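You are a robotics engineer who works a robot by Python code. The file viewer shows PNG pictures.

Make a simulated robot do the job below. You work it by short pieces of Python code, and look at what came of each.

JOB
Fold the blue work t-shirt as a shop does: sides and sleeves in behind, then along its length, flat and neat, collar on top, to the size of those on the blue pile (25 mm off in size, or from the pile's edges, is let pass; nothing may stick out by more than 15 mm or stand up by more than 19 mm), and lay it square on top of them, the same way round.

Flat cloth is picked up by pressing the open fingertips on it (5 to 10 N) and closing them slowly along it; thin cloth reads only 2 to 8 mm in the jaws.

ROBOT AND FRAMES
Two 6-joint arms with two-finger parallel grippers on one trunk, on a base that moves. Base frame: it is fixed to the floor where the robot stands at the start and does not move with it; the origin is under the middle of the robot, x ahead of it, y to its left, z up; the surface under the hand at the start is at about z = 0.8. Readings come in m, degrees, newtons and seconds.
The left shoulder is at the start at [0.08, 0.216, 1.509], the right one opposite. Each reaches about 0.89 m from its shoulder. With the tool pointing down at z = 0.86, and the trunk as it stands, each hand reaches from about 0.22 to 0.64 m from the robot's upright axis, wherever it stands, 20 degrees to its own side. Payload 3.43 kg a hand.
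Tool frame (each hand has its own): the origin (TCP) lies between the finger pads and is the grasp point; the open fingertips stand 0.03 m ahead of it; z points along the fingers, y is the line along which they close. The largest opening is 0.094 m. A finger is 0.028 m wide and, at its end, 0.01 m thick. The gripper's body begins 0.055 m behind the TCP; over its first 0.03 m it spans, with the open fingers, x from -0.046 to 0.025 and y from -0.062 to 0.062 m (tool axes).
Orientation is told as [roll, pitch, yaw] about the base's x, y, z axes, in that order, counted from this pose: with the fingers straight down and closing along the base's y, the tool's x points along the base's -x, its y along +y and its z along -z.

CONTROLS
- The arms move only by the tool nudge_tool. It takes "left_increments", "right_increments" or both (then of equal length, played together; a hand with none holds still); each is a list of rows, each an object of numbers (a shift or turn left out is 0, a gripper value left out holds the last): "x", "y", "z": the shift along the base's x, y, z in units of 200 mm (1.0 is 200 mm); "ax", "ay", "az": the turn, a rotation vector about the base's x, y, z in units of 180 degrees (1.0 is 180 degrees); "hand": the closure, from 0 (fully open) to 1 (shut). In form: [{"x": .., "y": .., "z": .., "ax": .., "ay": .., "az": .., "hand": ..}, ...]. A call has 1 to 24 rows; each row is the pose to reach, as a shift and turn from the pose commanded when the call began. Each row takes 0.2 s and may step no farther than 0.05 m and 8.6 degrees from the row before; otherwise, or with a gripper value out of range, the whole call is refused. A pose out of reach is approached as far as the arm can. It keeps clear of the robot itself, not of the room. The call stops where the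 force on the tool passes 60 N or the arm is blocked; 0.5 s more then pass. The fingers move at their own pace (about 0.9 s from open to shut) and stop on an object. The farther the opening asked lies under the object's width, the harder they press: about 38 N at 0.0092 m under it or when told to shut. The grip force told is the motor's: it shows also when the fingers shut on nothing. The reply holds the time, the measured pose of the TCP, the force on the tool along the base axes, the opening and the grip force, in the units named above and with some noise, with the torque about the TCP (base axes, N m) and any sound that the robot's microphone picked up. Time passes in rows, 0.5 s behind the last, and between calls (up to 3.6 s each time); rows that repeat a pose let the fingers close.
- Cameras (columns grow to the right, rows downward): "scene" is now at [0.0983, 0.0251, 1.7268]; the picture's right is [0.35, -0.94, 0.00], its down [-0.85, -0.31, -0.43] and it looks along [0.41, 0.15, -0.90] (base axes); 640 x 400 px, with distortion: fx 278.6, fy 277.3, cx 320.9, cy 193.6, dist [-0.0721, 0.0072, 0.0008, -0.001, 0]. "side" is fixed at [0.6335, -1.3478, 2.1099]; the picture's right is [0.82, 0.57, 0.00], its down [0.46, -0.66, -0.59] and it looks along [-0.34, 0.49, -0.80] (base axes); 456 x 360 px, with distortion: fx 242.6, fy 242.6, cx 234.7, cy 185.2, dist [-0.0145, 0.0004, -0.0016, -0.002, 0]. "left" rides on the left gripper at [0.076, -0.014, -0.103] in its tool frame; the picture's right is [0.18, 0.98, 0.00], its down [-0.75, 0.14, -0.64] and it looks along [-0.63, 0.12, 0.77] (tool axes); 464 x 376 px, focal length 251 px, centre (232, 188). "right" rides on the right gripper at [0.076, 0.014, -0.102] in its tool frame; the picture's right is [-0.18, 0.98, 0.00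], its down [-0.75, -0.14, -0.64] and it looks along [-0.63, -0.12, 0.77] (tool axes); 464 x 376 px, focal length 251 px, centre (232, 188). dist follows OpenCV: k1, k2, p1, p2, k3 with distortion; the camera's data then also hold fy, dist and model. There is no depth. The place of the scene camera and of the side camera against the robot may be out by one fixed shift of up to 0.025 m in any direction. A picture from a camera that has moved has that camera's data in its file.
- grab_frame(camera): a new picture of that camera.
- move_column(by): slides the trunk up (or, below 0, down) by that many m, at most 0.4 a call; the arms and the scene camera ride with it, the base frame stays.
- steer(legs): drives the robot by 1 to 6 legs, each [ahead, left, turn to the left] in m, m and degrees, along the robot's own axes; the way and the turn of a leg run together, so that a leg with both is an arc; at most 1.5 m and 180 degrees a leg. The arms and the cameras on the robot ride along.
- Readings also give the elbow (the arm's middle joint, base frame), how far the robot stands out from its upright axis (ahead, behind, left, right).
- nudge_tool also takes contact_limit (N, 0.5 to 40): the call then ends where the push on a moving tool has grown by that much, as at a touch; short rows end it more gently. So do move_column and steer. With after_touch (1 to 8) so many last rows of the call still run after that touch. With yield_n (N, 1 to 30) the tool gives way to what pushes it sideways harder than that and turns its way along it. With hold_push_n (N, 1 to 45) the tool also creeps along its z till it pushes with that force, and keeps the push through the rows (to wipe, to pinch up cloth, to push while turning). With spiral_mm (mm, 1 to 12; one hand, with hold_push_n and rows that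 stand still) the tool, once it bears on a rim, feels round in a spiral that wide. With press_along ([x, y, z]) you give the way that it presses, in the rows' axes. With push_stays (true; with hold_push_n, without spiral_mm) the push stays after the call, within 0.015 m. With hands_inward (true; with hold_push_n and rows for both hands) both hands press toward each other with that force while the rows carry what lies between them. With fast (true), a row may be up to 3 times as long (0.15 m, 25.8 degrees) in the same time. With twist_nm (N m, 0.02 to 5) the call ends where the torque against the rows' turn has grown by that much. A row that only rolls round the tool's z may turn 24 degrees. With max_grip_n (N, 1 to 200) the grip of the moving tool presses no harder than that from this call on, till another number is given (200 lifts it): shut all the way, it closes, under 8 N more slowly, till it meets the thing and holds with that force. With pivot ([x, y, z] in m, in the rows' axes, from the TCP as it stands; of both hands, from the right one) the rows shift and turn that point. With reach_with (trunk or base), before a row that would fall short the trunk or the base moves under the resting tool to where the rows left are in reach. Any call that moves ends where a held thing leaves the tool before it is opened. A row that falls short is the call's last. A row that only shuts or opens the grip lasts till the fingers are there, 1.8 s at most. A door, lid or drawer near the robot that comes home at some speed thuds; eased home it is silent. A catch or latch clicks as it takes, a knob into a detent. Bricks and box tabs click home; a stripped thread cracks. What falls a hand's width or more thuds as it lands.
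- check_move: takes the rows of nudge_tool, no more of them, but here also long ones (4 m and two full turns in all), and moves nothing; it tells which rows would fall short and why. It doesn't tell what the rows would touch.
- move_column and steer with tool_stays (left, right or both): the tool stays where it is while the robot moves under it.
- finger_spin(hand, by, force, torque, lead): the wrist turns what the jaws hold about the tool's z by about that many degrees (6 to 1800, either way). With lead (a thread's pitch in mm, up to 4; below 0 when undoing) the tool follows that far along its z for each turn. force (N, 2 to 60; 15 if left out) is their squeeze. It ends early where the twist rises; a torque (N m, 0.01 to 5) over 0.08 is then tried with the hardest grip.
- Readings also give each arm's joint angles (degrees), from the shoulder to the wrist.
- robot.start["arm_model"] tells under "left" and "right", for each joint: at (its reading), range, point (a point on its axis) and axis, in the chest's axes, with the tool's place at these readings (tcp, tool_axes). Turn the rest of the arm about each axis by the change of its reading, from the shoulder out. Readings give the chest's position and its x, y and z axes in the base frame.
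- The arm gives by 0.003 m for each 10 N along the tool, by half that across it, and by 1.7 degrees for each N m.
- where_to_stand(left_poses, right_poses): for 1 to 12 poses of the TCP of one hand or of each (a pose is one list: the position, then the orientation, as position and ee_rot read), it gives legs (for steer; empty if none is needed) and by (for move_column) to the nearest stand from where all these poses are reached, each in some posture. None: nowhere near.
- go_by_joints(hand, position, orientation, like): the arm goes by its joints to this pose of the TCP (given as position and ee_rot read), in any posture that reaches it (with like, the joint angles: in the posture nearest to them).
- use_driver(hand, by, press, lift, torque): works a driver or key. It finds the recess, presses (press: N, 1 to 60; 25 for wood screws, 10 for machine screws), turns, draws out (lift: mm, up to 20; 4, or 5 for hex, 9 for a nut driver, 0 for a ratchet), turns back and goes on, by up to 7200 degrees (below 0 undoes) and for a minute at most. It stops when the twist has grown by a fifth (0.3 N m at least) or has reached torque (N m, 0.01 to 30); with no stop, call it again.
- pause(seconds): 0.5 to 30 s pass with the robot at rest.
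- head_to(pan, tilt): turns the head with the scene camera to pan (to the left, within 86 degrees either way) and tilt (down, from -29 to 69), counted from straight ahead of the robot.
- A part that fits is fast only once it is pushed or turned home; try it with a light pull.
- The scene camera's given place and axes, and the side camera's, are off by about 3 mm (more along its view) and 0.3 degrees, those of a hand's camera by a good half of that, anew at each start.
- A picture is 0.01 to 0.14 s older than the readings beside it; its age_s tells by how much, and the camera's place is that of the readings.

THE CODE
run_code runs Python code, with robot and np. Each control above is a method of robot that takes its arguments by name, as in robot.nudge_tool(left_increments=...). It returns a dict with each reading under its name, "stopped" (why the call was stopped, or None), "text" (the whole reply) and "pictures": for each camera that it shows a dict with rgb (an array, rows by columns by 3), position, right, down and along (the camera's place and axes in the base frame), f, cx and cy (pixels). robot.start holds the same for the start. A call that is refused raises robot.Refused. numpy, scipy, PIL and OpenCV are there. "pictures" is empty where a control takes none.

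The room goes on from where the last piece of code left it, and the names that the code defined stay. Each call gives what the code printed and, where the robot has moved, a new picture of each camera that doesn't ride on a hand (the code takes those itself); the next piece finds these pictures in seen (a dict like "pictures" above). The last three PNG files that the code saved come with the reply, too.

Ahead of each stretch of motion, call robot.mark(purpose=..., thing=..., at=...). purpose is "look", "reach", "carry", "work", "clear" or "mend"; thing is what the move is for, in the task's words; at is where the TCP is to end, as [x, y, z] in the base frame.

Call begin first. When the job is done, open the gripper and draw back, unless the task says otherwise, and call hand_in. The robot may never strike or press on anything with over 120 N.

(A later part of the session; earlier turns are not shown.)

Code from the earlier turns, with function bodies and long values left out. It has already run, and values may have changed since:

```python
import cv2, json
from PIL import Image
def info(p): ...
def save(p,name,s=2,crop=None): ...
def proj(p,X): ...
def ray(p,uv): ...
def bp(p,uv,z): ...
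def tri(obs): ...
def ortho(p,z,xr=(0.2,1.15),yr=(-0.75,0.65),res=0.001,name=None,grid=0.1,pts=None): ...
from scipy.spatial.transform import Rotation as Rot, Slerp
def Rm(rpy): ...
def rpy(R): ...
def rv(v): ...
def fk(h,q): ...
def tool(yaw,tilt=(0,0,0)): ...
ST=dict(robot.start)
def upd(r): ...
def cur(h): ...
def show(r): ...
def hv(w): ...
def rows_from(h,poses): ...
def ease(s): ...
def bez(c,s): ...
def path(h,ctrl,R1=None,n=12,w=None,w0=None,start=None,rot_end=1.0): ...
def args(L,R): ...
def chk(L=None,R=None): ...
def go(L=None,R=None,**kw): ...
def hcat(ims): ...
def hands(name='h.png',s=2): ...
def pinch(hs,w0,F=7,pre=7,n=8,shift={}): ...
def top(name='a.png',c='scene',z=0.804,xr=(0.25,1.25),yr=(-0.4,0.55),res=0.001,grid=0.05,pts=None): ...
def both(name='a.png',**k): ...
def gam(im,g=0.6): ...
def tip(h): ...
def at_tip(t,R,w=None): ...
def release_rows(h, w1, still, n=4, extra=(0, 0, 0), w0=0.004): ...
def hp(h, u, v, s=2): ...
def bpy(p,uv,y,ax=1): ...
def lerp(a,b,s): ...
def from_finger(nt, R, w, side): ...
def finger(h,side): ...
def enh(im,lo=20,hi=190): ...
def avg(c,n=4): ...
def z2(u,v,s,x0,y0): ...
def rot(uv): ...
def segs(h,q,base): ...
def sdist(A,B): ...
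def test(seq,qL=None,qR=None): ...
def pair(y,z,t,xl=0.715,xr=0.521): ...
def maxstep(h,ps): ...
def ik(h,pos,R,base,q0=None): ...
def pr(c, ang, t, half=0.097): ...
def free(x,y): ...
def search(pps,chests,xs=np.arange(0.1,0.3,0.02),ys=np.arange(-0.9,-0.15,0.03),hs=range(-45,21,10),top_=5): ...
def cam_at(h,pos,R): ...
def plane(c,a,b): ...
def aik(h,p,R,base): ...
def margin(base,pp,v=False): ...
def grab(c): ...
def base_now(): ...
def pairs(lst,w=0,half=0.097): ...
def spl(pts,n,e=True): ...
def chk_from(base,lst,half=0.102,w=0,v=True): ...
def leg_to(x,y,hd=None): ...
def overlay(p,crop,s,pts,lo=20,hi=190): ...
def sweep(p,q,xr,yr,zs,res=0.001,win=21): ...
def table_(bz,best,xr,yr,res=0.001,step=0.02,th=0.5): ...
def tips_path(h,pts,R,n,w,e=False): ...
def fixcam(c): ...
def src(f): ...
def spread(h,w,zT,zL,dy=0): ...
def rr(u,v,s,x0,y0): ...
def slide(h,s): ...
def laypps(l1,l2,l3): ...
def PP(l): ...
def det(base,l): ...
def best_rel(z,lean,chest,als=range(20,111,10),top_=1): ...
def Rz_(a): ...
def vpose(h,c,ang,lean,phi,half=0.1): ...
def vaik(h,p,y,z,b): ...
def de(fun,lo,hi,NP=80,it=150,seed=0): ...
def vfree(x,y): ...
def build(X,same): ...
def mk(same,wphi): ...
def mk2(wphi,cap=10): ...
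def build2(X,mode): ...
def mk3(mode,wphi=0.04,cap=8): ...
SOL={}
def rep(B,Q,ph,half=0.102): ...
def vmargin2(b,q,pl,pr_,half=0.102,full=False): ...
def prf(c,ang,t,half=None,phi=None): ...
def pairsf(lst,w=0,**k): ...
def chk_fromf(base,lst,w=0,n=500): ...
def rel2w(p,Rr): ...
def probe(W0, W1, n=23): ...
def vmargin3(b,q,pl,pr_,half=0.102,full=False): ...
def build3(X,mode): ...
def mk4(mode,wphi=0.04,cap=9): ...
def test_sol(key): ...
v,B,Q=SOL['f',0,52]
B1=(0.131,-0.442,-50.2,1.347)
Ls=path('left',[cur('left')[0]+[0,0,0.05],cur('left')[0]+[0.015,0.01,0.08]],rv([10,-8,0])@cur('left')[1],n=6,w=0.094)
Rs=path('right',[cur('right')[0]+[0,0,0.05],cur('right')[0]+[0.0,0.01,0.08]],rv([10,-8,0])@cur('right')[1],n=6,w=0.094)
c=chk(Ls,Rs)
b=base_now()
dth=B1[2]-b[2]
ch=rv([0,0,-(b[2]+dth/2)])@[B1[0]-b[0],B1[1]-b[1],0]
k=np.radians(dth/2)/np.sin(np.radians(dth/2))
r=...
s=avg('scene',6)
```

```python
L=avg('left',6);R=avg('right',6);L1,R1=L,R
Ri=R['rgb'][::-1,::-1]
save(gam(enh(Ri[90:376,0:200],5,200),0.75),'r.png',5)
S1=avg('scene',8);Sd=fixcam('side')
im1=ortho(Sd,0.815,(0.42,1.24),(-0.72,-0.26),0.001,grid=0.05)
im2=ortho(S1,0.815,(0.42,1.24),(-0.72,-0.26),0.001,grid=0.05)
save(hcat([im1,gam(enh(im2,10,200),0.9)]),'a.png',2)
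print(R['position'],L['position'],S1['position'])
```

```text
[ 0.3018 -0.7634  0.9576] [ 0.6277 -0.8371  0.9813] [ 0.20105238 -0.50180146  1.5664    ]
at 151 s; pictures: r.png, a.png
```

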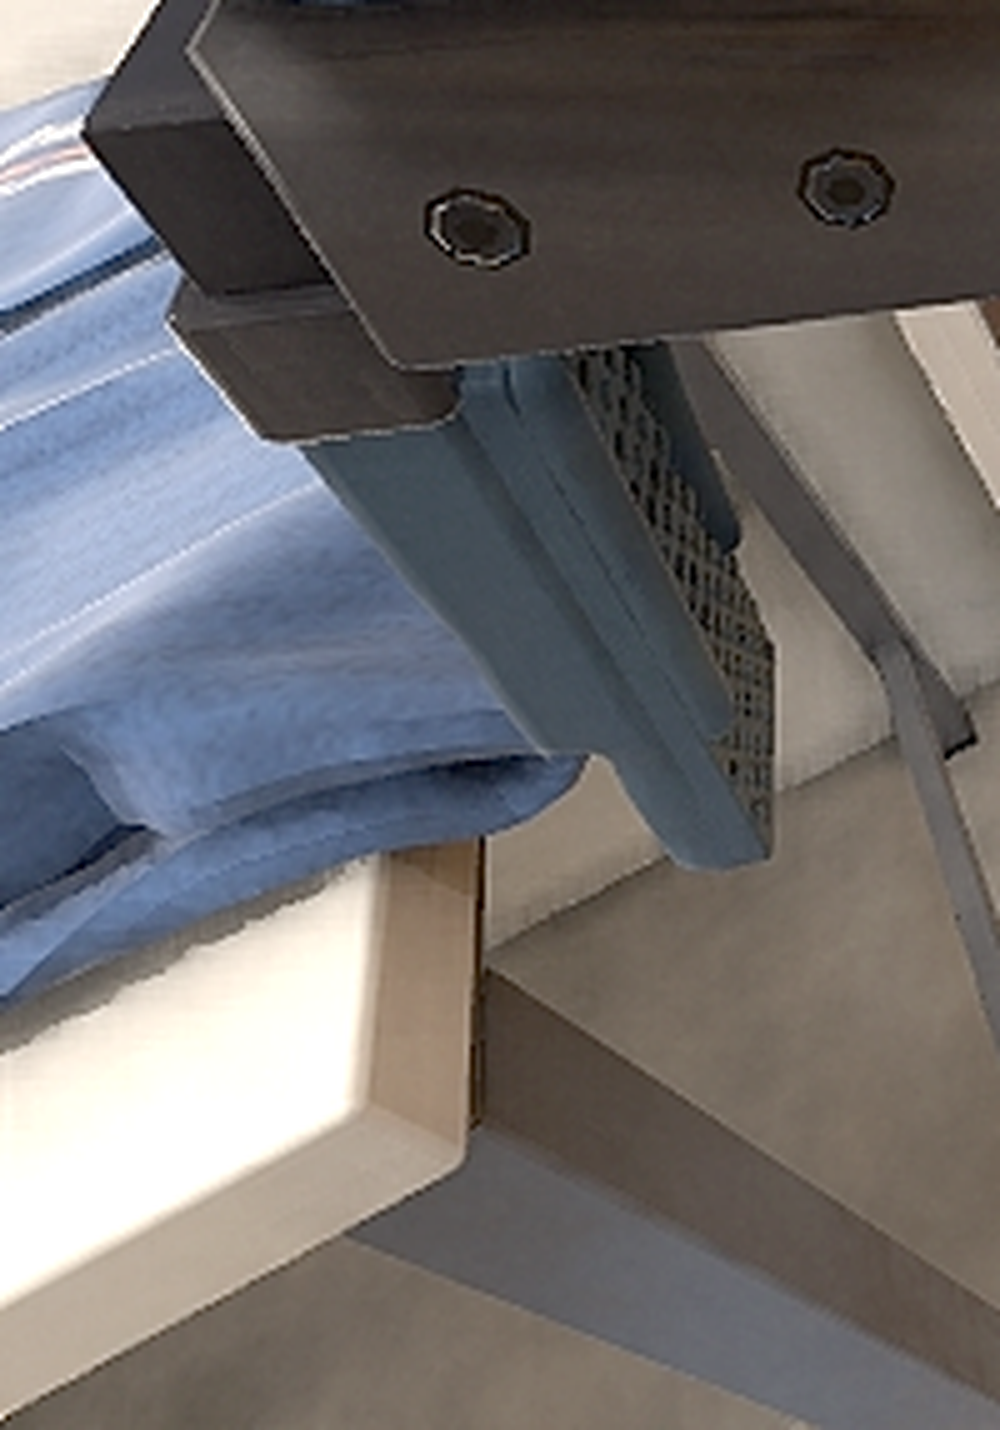

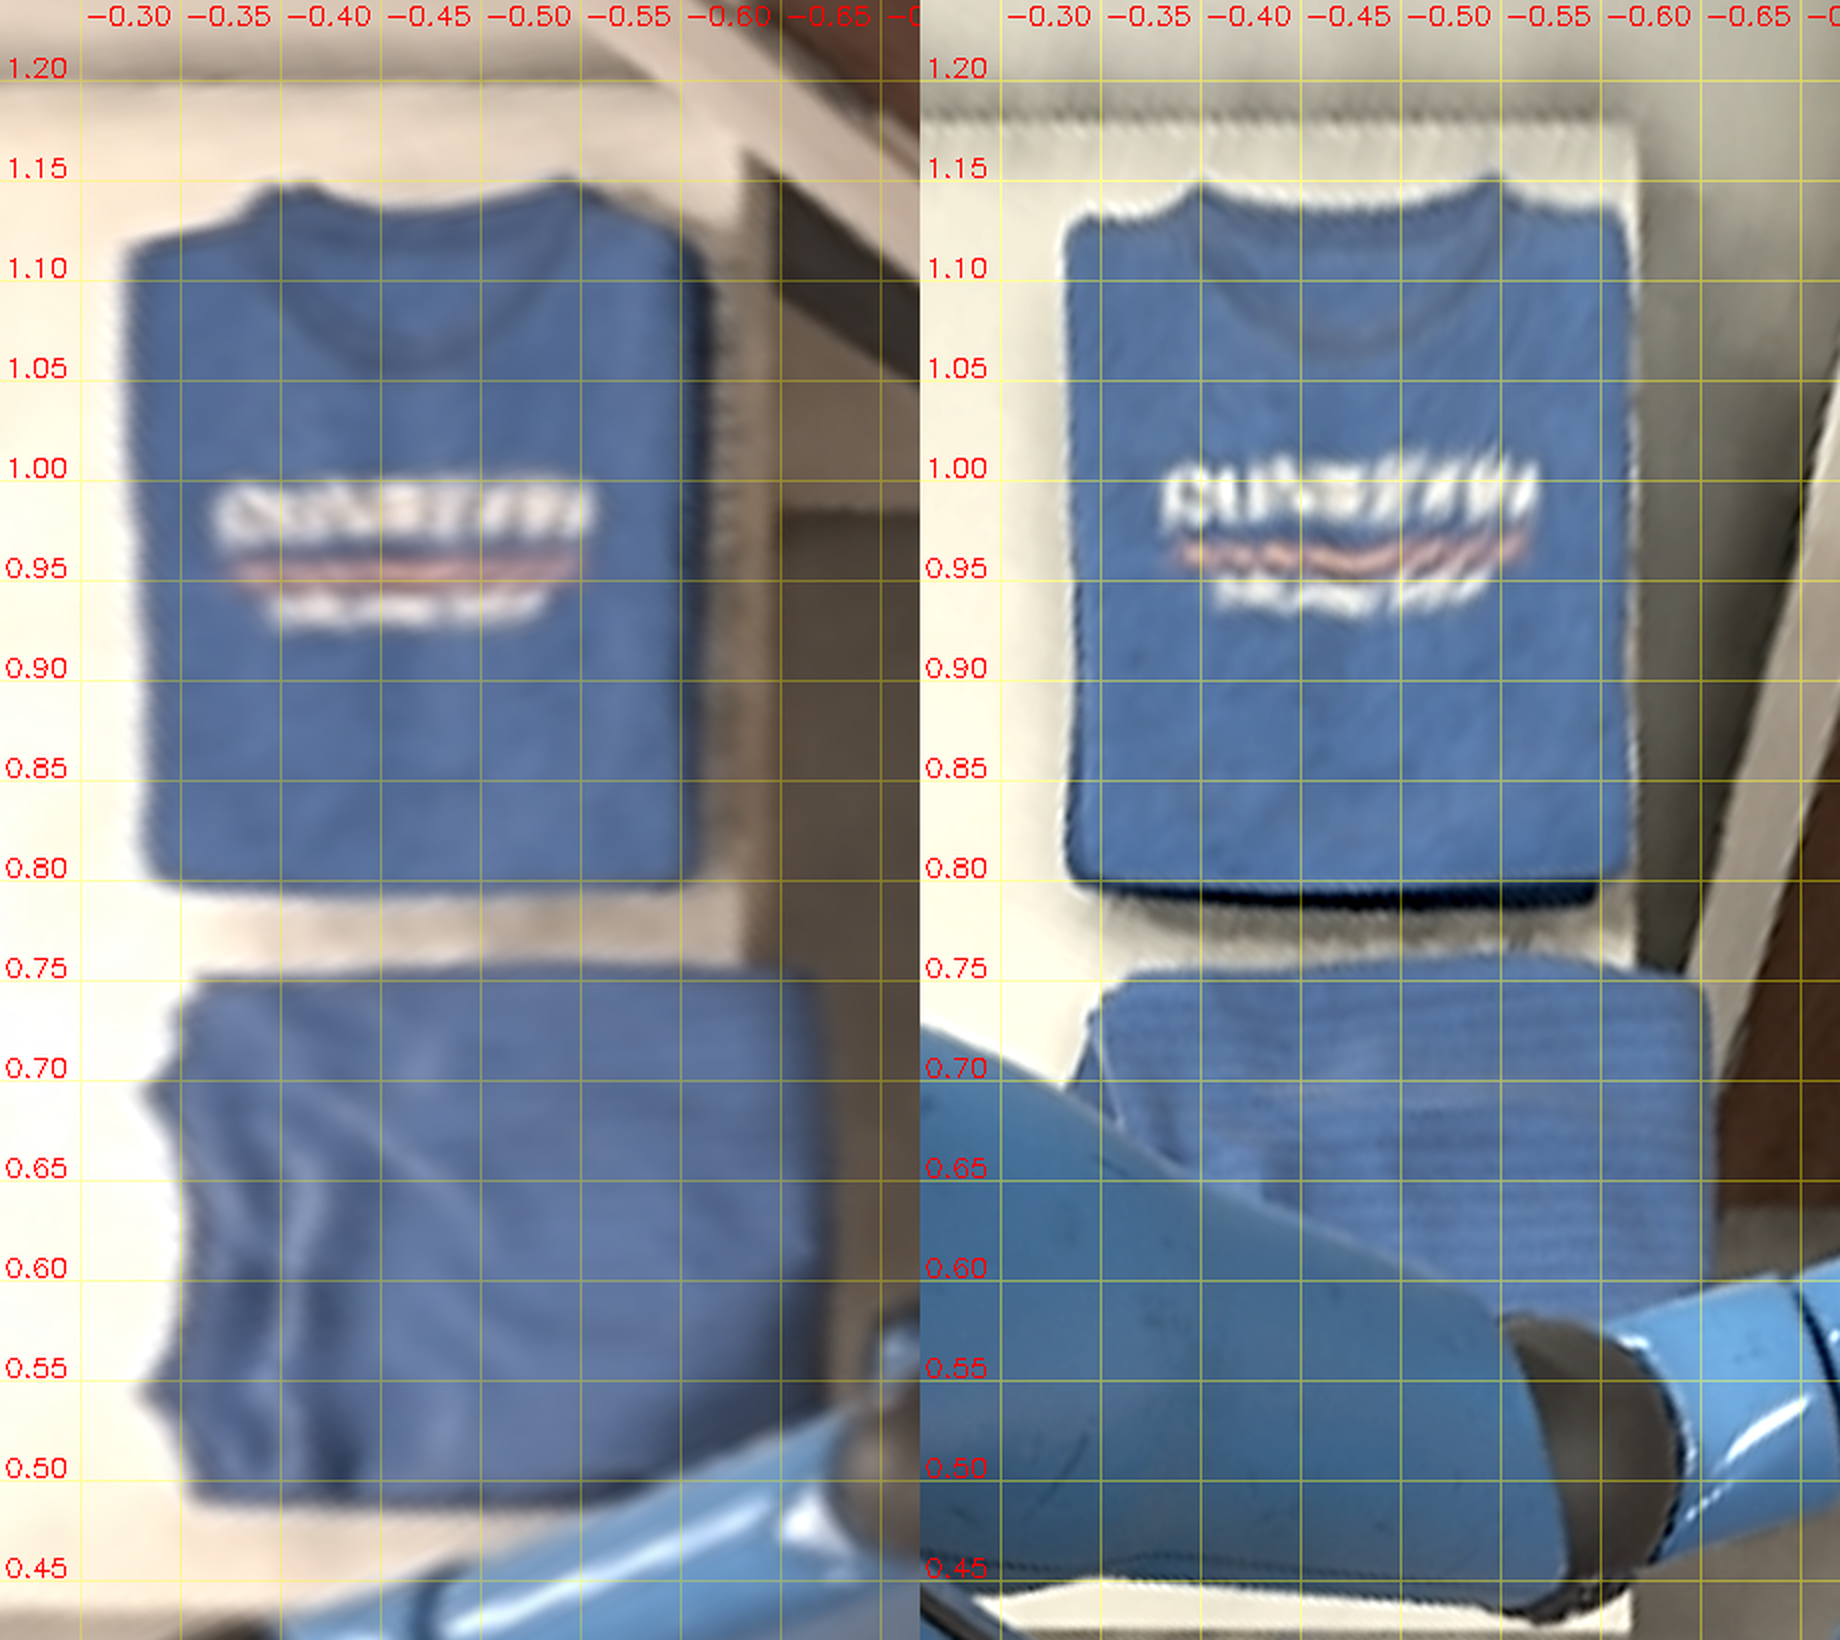

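```python
for nm,uv in [('corner',(365,1108)),('edge',(382,860)),('front edge',(10,1305))]:
    print(nm,np.round(bp(R,rr(*uv,5,0,90),0.80),4))
print('corner low',bpy(R,rr(465,1165,5,0,90),bp(R,rr(365,1108,5,0,90),0.80)[0],0))
for nm,uv in [('fold tip',(587,765)),('under',(520,820)),('under2',(440,840)),('gap',(480,768)),('top',(480,720))]:
    print(nm,[np.round(bpy(R,rr(*uv,5,0,90),x,0),3) for x in(0.485,0.495)])
# left camera: the fold's silhouette
for uv in[(722,490),(750,620),(778,745)]:
    print([np.round(bp(L,hp('left',*uv),z),3) for z in(0.80,0.81,0.82)])
```

```text
corner [ 0.4334 -0.6326  0.8   ]
edge [ 0.4824 -0.631   0.8   ]
front edge [ 0.4322 -0.5777  0.8   ]
corner low [ 0.43344073 -0.63153195  0.77524227]
fold tip [array([ 0.485, -0.668,  0.795]), array([ 0.495, -0.663,  0.787])]
under [array([ 0.485, -0.651,  0.791]), array([ 0.495, -0.645,  0.782])]
under2 [array([ 0.485, -0.639,  0.796]), array([ 0.495, -0.632,  0.787])]
gap [array([ 0.485, -0.654,  0.807]), array([ 0.495, -0.648,  0.798])]
top [array([ 0.485, -0.661,  0.816]), array([ 0.495, -0.655,  0.808])]
[array([ 0.571, -0.674,  0.8  ]), array([ 0.574, -0.683,  0.81 ]), array([ 0.577, -0.692,  0.82 ])]
[array([ 0.622, -0.677,  0.8  ]), array([ 0.622, -0.686,  0.81 ]), array([ 0.622, -0.695,  0.82 ])]
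[array([ 0.661, -0.679,  0.8  ]), array([ 0.659, -0.688,  0.81 ]), array([ 0.657, -0.696,  0.82 ])]
at 151 s; pictures: none, as the robot has not moved
```

```python
HALF=0.100;T1=52;CX=0.626
t_=np.radians(T1);Z0=np.array([0,np.sin(t_),-np.cos(t_)]);N0=np.array([0,np.cos(t_),np.sin(t_)])
def clampose(F,w,back=0,cx=None,lean=T1):
    c=np.array([CX if cx is None else cx,F[0],F[1]])+N0*w/2
    a=prf(c,0,lean);return [(p-back*Rr[:,2],Rr,w) for p,Rr in a]
F0=(-0.645,0.767)
pl_,pr2=clampose(F0,0.094,0.055)
Ls=path('left',[cur('left')[0]+[0.08,0.01,0.02],pl_[0]-0.04*pl_[1][:,2],pl_[0]],pl_[1],n=11,w=0.094,rot_end=0.85)
Rs=path('right',[cur('right')[0]+[0.03,0.01,0.015],pr2[0]-0.04*pr2[1][:,2],pr2[0]],pr2[1],n=11,w=0.094,rot_end=0.85)
def fingers(p,Rr,w):
    y=Rr[:,1]*np.sign(Rr[1,1]+Rr[2,1]);t=p+0.03*Rr[:,2];return t-y*w/2,t+y*w/2
for a,b_ in zip(Ls,Rs): print(np.round(fingers(*a),3).tolist(),np.round(fingers(*b_),3).tolist())
print(maxstep('left',Ls),maxstep('right',Rs))
a=clampose(F0,0.094);c=chk(Ls+[a[0]],Rs+[a[1]])
```

```text
[[0.583, -0.84, 0.828], [0.601, -0.753, 0.86]] [[0.397, -0.807, 0.826], [0.415, -0.72, 0.857]]
[[0.601, -0.832, 0.829], [0.617, -0.747, 0.867]] [[0.406, -0.8, 0.827], [0.422, -0.715, 0.863]]
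[[0.62, -0.819, 0.83], [0.634, -0.737, 0.873]] [[0.418, -0.79, 0.827], [0.433, -0.707, 0.869]]
[[0.638, -0.802, 0.829], [0.651, -0.723, 0.878]] [[0.432, -0.777, 0.826], [0.444, -0.697, 0.874]]
[[0.655, -0.781, 0.827], [0.665, -0.706, 0.881]] [[0.447, -0.762, 0.824], [0.457, -0.686, 0.878]]
[[0.67, -0.759, 0.823], [0.677, -0.687, 0.883]] [[0.462, -0.745, 0.821], [0.47, -0.673, 0.88]]
[[0.681, -0.737, 0.818], [0.687, -0.669, 0.883]] [[0.476, -0.729, 0.817], [0.481, -0.661, 0.881]]
[[0.691, -0.717, 0.813], [0.694, -0.654, 0.882]] [[0.488, -0.713, 0.812], [0.491, -0.649, 0.881]]
[[0.698, -0.701, 0.807], [0.699, -0.642, 0.88]] [[0.497, -0.699, 0.807], [0.498, -0.64, 0.88]]
[[0.703, -0.691, 0.802], [0.703, -0.633, 0.876]] [[0.502, -0.69, 0.802], [0.502, -0.633, 0.876]]
[[0.705, -0.685, 0.798], [0.705, -0.627, 0.872]] [[0.505, -0.685, 0.798], [0.505, -0.627, 0.872]]
(np.float64(0.0227), np.float64(4.33)) (np.float64(0.0186), np.float64(4.43))
every row is in reach
at 151 s; pictures: scene, side
```

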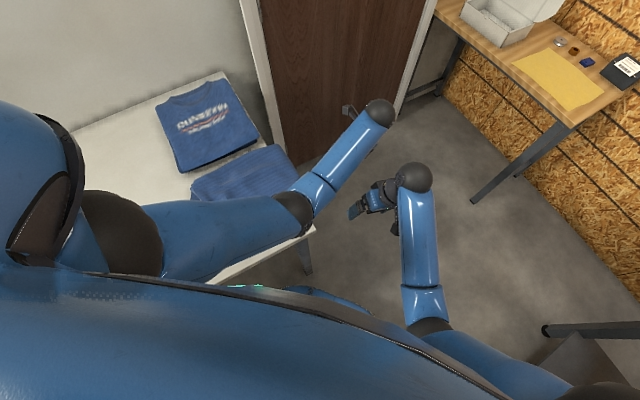

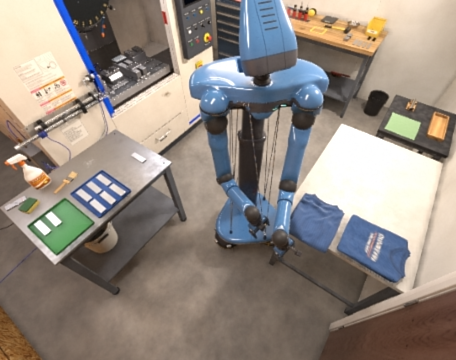

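```python
robot.mark(purpose='reach',thing='folded end of the blue t-shirt',at=[float(v) for v in Rs[-1][0]])
r=go(Ls,Rs);hands()
L=avg('left',6);R=avg('right',6);L2,R2=L,R
```

```text
stopped None t 153.6 base [0.1282, -0.443, -50.4] chest [0.1279, -0.4435, 1.348]
left [0.6936, -0.6782, 0.8519] [-54.1, 13.3, 162.2] F [1.6, -0.4, -0.5] w 0.0934 0.1 [-9.2, 33.3, 0.0, 45.9, -47.2, -108.7, -135.1]
right [0.4942, -0.6781, 0.8521] [53.9, -13.4, -17.8] F [-1.6, -1.9, -0.9] w 0.0928 0.0 [-25.7, 14.5, 0.0, 75.6, 54.9, -87.7, -14.7]
["left joints allow a turn about the tool's z of: [30.0, -300.0]", "right joints allow a turn about the tool's z of: [110.0, -150.0]"]
at 154 s; pictures: scene, side, h.png
```

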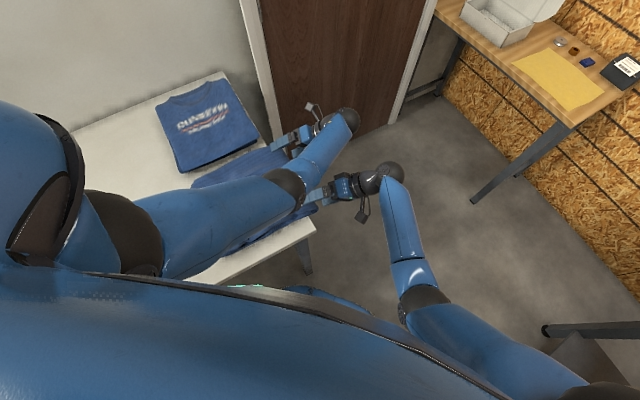

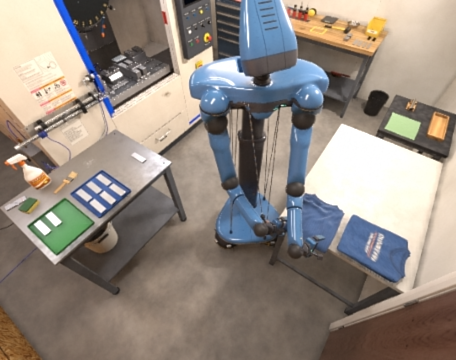

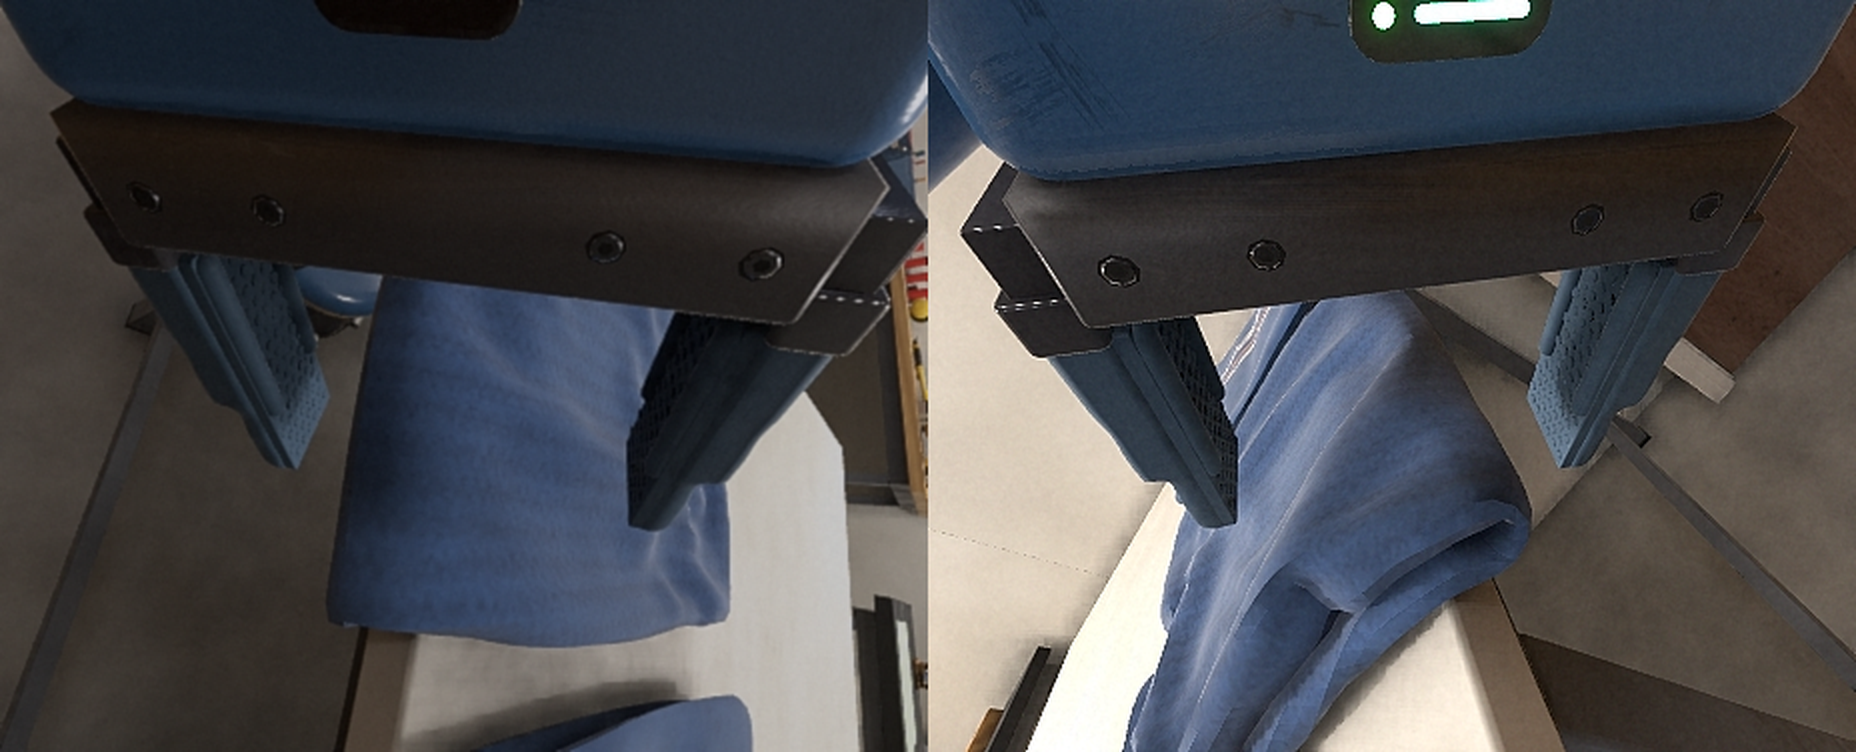

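```python
print('table edge L',[np.round(bp(L,hp('left',*uv),0.80),4) for uv in[(415,640),(402,745)]])
print('table edge R',[np.round(bp(R,hp('right',*uv),0.80),4) for uv in[(1452,606),(1506,745)]])
for uv in[(328,615),(340,500),(358,380),(381,282)]:
    print('L sil',[np.round(bp(L,hp('left',*uv),z),3) for z in(0.785,0.795,0.805)])
for uv in[(1530,520),(1500,445),(1455,365),(1410,295)]:
    print('R sil',[np.round(bp(R,hp('right',*uv),z),3) for z in(0.795,0.805,0.815)])
print('far edge',[np.round(bp(L,hp('left',*uv),0.812),3) for uv in[(335,624),(415,633),(550,647),(720,622)]])
print('near corner',tri([(R1,rr(500,757,5,0,90)),(R,hp('right',1512,520))]),tri([(R1,rr(165,838,5,0,90)),(R,hp('right',1348,612))]),tri([(R1,rr(62,745,5,0,90)),(R,hp('right',1295,576))]))
Ri=R['rgb'][::-1,::-1]
save(gam(enh(Ri[130:376,90:340],5,200),0.75),'r.png',5)
print(L['position'],R['position'])
```

```text
table edge L [array([ 0.7648, -0.6279,  0.8   ]), array([ 0.7971, -0.6251,  0.8   ])]
table edge R [array([ 0.4821, -0.6305,  0.8   ]), array([ 0.4424, -0.6331,  0.8   ])]
L sil [array([ 0.76 , -0.656,  0.785]), array([ 0.758, -0.663,  0.795]), array([ 0.756, -0.67 ,  0.805])]
L sil [array([ 0.723, -0.662,  0.785]), array([ 0.723, -0.669,  0.795]), array([ 0.723, -0.676,  0.805])]
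L sil [array([ 0.68 , -0.667,  0.785]), array([ 0.683, -0.673,  0.795]), array([ 0.686, -0.68 ,  0.805])]
L sil [array([ 0.639, -0.667,  0.785]), array([ 0.645, -0.673,  0.795]), array([ 0.65 , -0.68 ,  0.805])]
R sil [array([ 0.487, -0.665,  0.795]), array([ 0.478, -0.67 ,  0.805]), array([ 0.468, -0.675,  0.815])]
R sil [array([ 0.52 , -0.67 ,  0.795]), array([ 0.507, -0.675,  0.805]), array([ 0.495, -0.679,  0.815])]
R sil [array([ 0.579, -0.672,  0.795]), array([ 0.562, -0.677,  0.805]), array([ 0.544, -0.681,  0.815])]
R sil [array([ 0.679, -0.672,  0.795]), array([ 0.652, -0.677,  0.805]), array([ 0.625, -0.681,  0.815])]
far edge [array([ 0.757, -0.672,  0.812]), array([ 0.759, -0.64 ,  0.812]), array([ 0.766, -0.559,  0.812]), array([ 0.756, -0.328,  0.812])]
near corner (array([ 0.44865696, -0.68178847,  0.83784821]), [array([-2.4,  2.7]), array([ 1.7, -6.3])]) (array([ 0.49798609, -0.59937519,  0.81539935]), [array([0.6, 0.5]), array([-0.8, -0.5])]) (array([ 0.51789284, -0.58773429,  0.82939945]), [array([0.1, 0.2]), array([-0.2, -0.3])])
[ 0.7264 -0.7669  0.9394] [ 0.3843 -0.7203  0.9046]
at 154 s; pictures: r.png
```

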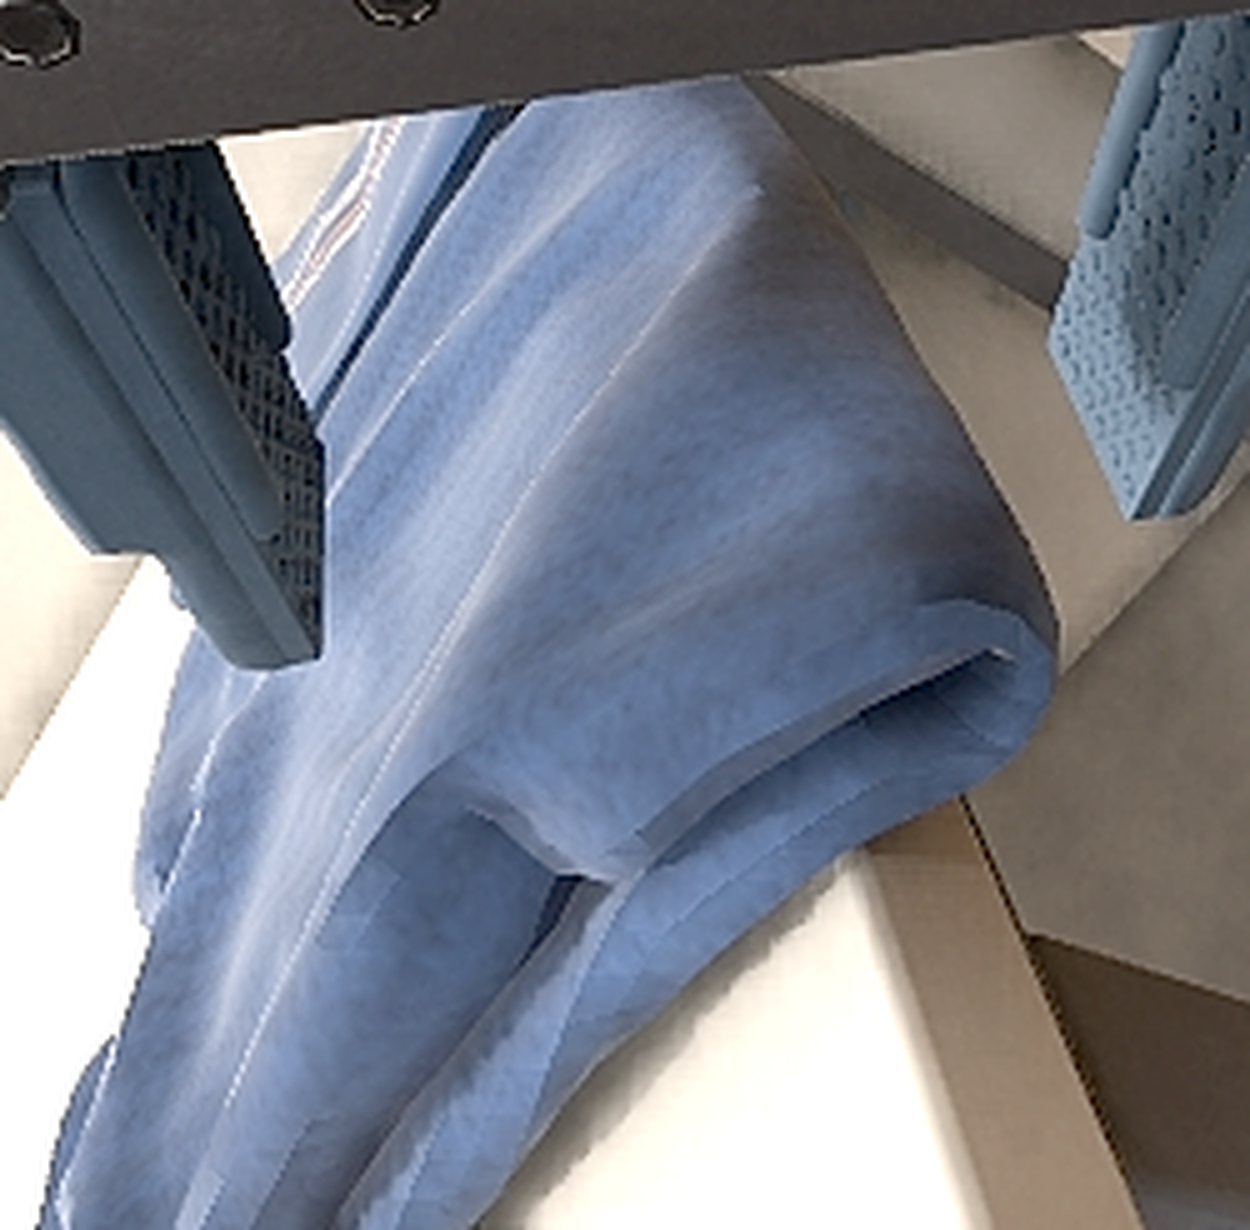

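```python
seq=[(F0,0.094,b_) for b_ in(0.049,0.037,0.023,0.010,0.002)]+[((-0.6435,0.772),0.090,0),((-0.6415,0.781),0.081,0),((-0.640,0.791),0.070,0),((-0.6385,0.800),0.059,0),((-0.637,0.807),0.049,0),((-0.636,0.810),0.044,0)]
P_=[clampose(*s) for s in seq];Ls=[a[0] for a in P_];Rs=[a[1] for a in P_]
print(maxstep('left',Ls),maxstep('right',Rs));c=chk(Ls,Rs)
if 'fall short' not in c['text']:
    robot.mark(purpose='reach',thing='folded end of the blue t-shirt',at=[float(v) for v in Rs[-1][0]])
    r=go(Ls,Rs);hands()
```

```text
(np.float64(0.014), np.float64(0.14)) (np.float64(0.014), np.float64(0.26))
every row is in reach
stopped None t 156.2 base [0.1282, -0.443, -50.4] chest [0.128, -0.4433, 1.348]
left [0.7154, -0.6447, 0.8448] [-54.0, 13.2, 162.7] F [2.1, -0.3, -0.7] w 0.0444 0.1 [-5.2, 29.9, 0.0, 50.4, -48.8, -106.9, -138.5]
right [0.5146, -0.6455, 0.8446] [54.3, -13.4, -17.4] F [-1.1, -2.3, 1.2] w 0.0415 0.4 [-30.4, 16.1, 0.0, 71.8, 55.4, -83.0, -14.1]
["left joints allow a turn about the tool's z of: [30.0, -310.0]", "right joints allow a turn about the tool's z of: [90.0, -150.0]"]
at 156 s; pictures: scene, side, h.png
```

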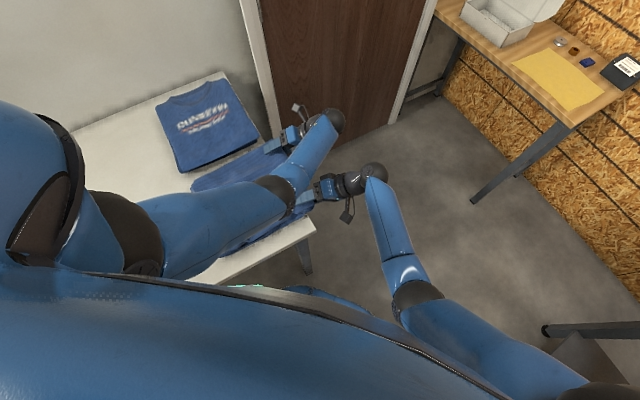

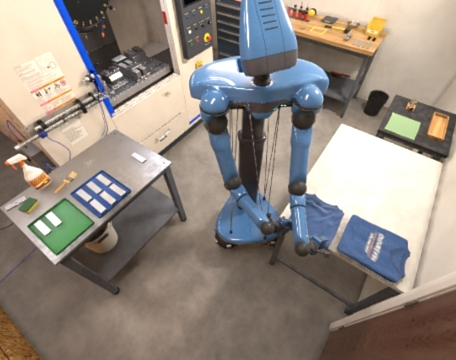

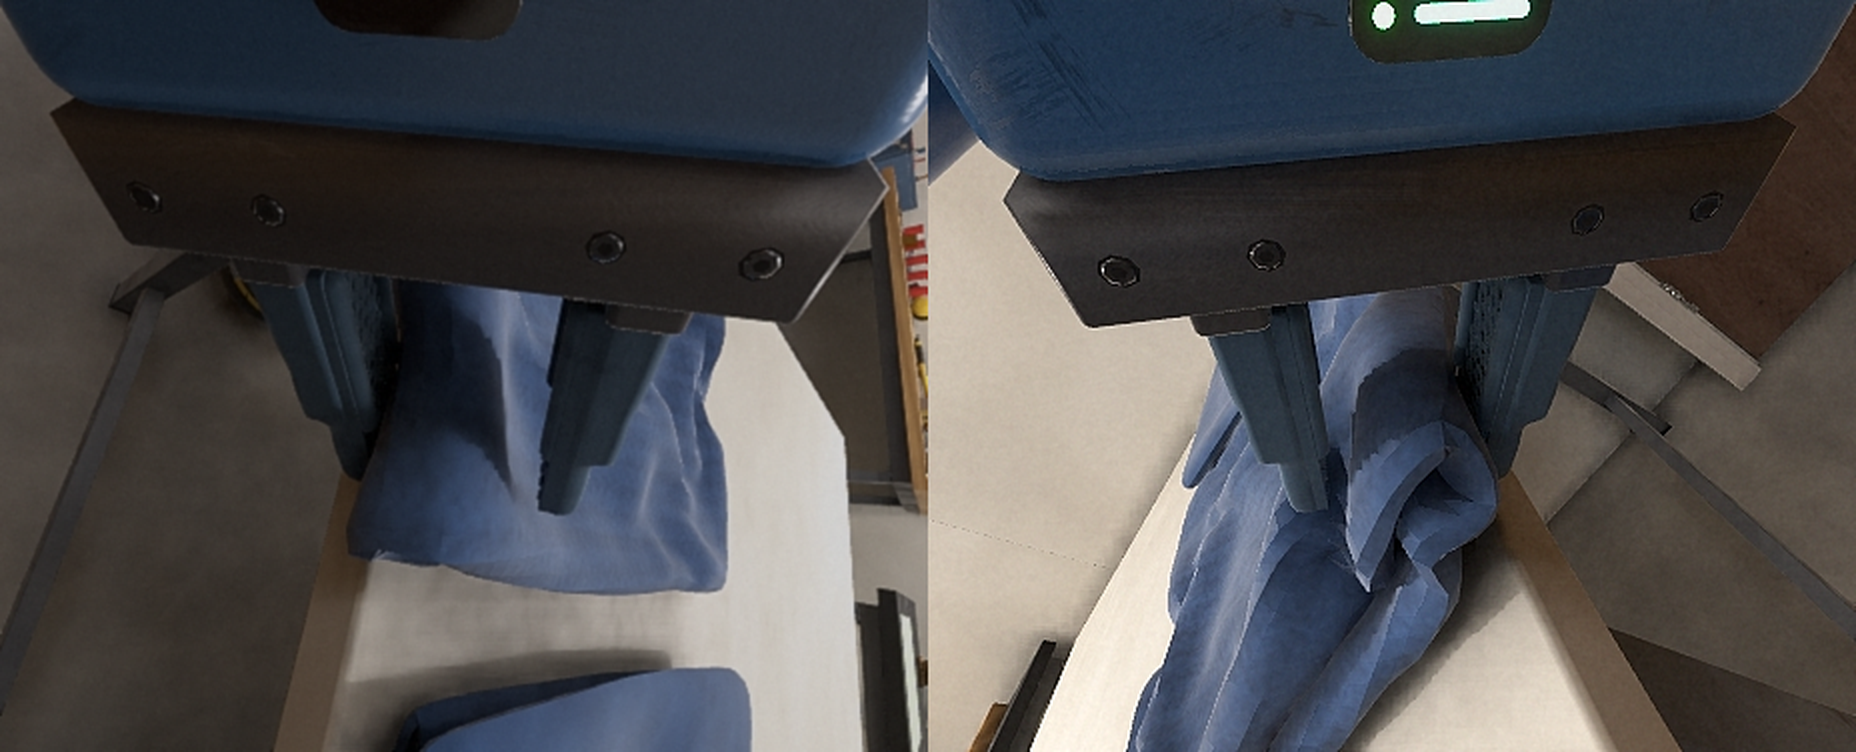

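```python
L=avg('left',8);R=avg('right',8);L3,R3=L,R
Li=L['rgb'][::-1,::-1].copy();Ri=R['rgb'][::-1,::-1].copy()
def draw_pad(p,h,im,s,x0,y0):
    P0,Rr=cur(h);w=ST[h+'_grip_width'];y=Rr[:,1]*np.sign(Rr[2,1])
    for sg in(-1,1):
        for d in(0,0.01,0.02,0.03,0.04):
            q=[P0+(0.03-d)*Rr[:,2]+sg*y*w/2+k*0.014*Rr[:,0] for k in(-1,1)]
            uv=[(np.array([463,375])-proj(p,a)-[x0,y0]+0.5)*s for a in q]
            cv2.line(im,tuple(uv[0].astype(int)),tuple(uv[1].astype(int)),(255,255,0),1)
    return im
def crop(p,h,x0,y0,x1,y1,s,hi=180):
    im=p['rgb'][::-1,::-1][y0:y1,x0:x1];im=cv2.resize(gam(enh(im,5,hi),0.75),None,fx=s,fy=s,interpolation=cv2.INTER_LANCZOS4)
    return draw_pad(p,h,np.ascontiguousarray(im),s,x0,y0)
Image.fromarray(crop(L,'left',130,130,320,310,6,150)).save('l.png')
Image.fromarray(crop(R,'right',130,130,320,376,6,200)).save('r.png')
s=avg('side',8);save(gam(enh(s['rgb'][185:265,275:365],10,220),0.8),'s.png',10)
print(fingers(*cur('left'),0.0444),fingers(*cur('right'),0.0415))
```

```text
(array([ 0.72649721, -0.636403  ,  0.81014669]), array([ 0.72642662, -0.60904678,  0.84511799])) (array([ 0.52586226, -0.63618772,  0.81117837]), array([ 0.52565127, -0.61074334,  0.84396234]))
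at 156 s; pictures: l.png, r.png, s.png
```

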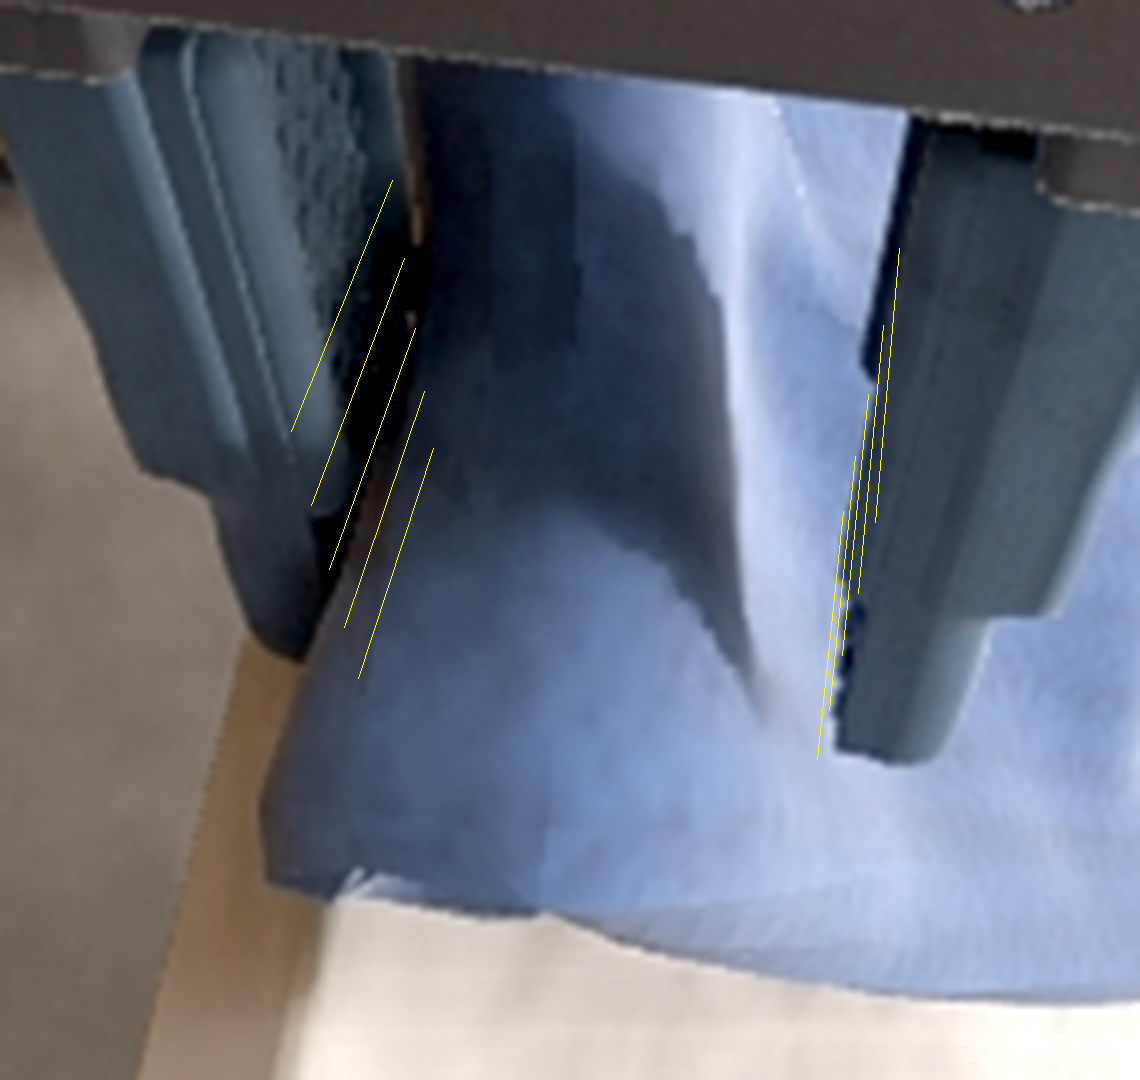

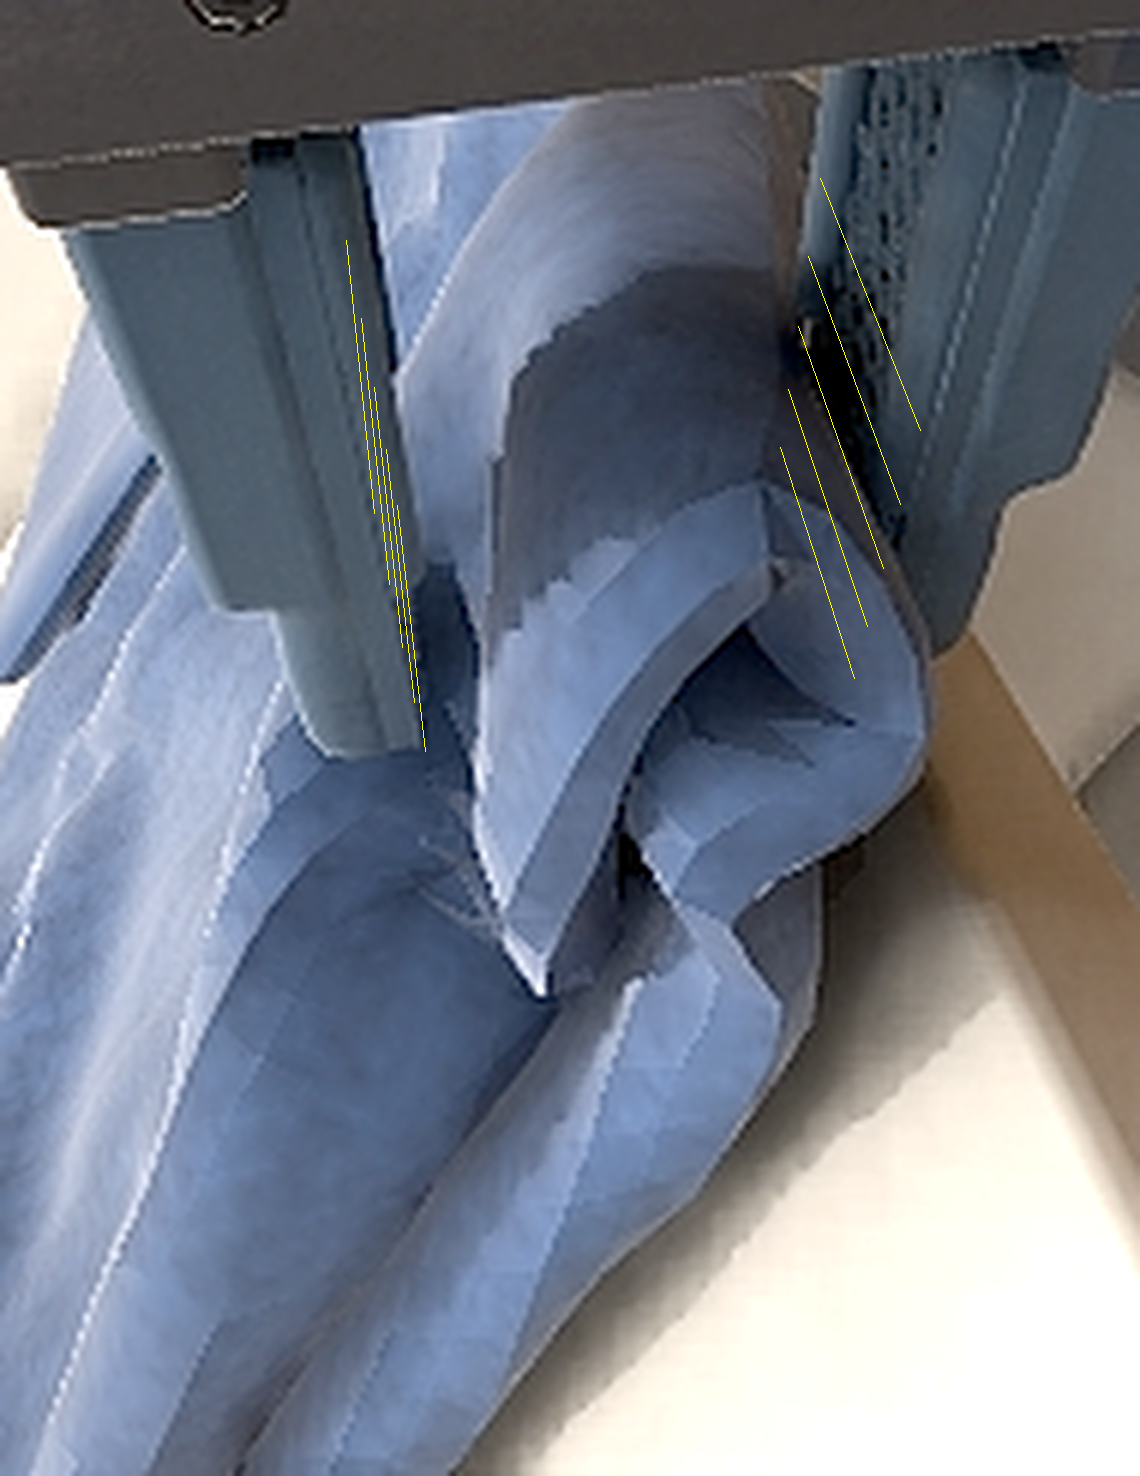

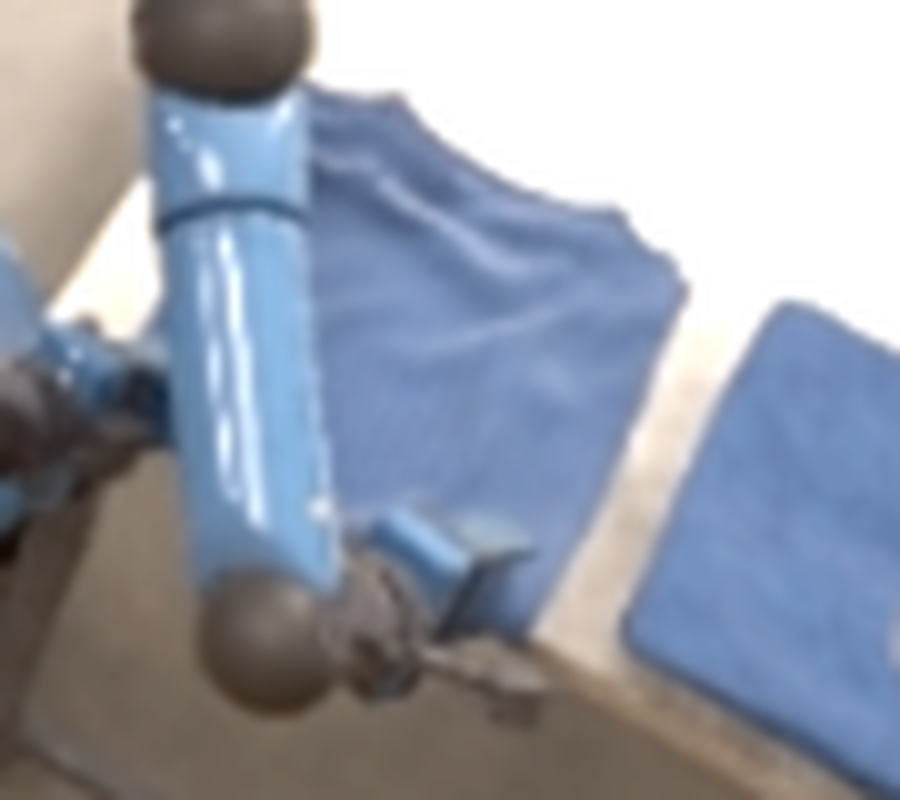

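```python
import matplotlib;matplotlib.use('Agg')
```

```text
Traceback (most recent call last):
  File "code106", line 2, in <module>
    import matplotlib;matplotlib.use('Agg')
    ^^^^^^^^^^^^^^^^^
ModuleNotFoundError: No module named 'matplotlib'
at 156 s; pictures: none, as the robot has not moved
```

```python
def side_view(p,h,x,yr=(-0.70,-0.52),zr=(0.77,0.89),res=0.0002,hi=200):
    ys=np.arange(yr[1],yr[0],-res);zs=np.arange(zr[1],zr[0],-res);Y,Z=np.meshgrid(ys,zs)
    uv=proj(p,np.stack([np.full_like(Y,x),Y,Z],-1)).astype(np.float32)
    im=np.ascontiguousarray(gam(enh(cv2.remap(p['rgb'],uv[...,0],uv[...,1],cv2.INTER_CUBIC),5,hi),0.75))
    px=lambda y,z:(int((yr[1]-y)/res),int((zr[1]-z)/res))
    for y in np.arange(np.ceil(yr[0]*50)/50,yr[1],0.02): cv2.line(im,px(y,zr[0]),px(y,zr[0]+0.004),(255,0,0),1);cv2.putText(im,'%.2f'%y,px(y,zr[0]+0.005),0,0.45,(255,0,0),1)
    for z in np.arange(np.ceil(zr[0]*50)/50,zr[1],0.02): cv2.line(im,px(yr[1],z),px(yr[1]-0.004,z),(255,0,0),1);cv2.putText(im,'%.2f'%z,px(yr[1]-0.005,z),0,0.45,(255,0,0),1)
    if h:
        P0,Rr=cur(h)
        for f in fingers(P0,Rr,ST[h+'_grip_width']):
            g=f-0.05*Rr[:,2];cv2.line(im,px(f[1],f[2]),px(g[1],g[2]),(255,255,0),2)
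    cv2.line(im,px(yr[1],0.8),px(-0.63,0.8),(0,255,0),1);cv2.line(im,px(-0.63,0.775),px(-0.63,0.8),(0,255,0),1)
    return im
save(np.vstack([side_view(R2,None,0.487),side_view(R3,'right',0.489)]),'r.png',1)
for uv in[(262,800),(300,660),(370,490),(425,300),(420,70)]:
    print('L sil',[np.round(bp(L3,rr(*uv,6,130,130),z),3) for z in(0.805,0.815,0.825)])
for uv in[(930,700),(880,560),(790,350),(770,100)]:
    print('R sil',[np.round(bp(R3,rr(*uv,6,130,130),z),3) for z in(0.815,0.825,0.835)])
im1=ortho(fixcam('side'),0.815,(0.44,0.84),(-0.72,-0.28),0.0005,grid=0.05);save(im1,'a.png',1)
```

```text
L sil [array([ 0.752, -0.642,  0.805]), array([ 0.752, -0.649,  0.815]), array([ 0.752, -0.656,  0.825])]
L sil [array([ 0.738, -0.642,  0.805]), array([ 0.739, -0.649,  0.815]), array([ 0.74 , -0.656,  0.825])]
L sil [array([ 0.72 , -0.638,  0.805]), array([ 0.722, -0.645,  0.815]), array([ 0.724, -0.653,  0.825])]
L sil [array([ 0.698, -0.636,  0.805]), array([ 0.702, -0.644,  0.815]), array([ 0.706, -0.652,  0.825])]
L sil [array([ 0.673, -0.644,  0.805]), array([ 0.679, -0.651,  0.815]), array([ 0.685, -0.658,  0.825])]
R sil [array([ 0.495, -0.642,  0.815]), array([ 0.484, -0.648,  0.825]), array([ 0.473, -0.654,  0.835])]
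R sil [array([ 0.512, -0.645,  0.815]), array([ 0.499, -0.65 ,  0.825]), array([ 0.486, -0.655,  0.835])]
R sil [array([ 0.549, -0.647,  0.815]), array([ 0.531, -0.653,  0.825]), array([ 0.514, -0.658,  0.835])]
R sil [array([ 0.594, -0.664,  0.815]), array([ 0.571, -0.667,  0.825]), array([ 0.548, -0.67 ,  0.835])]
at 156 s; pictures: r.png, a.png
```

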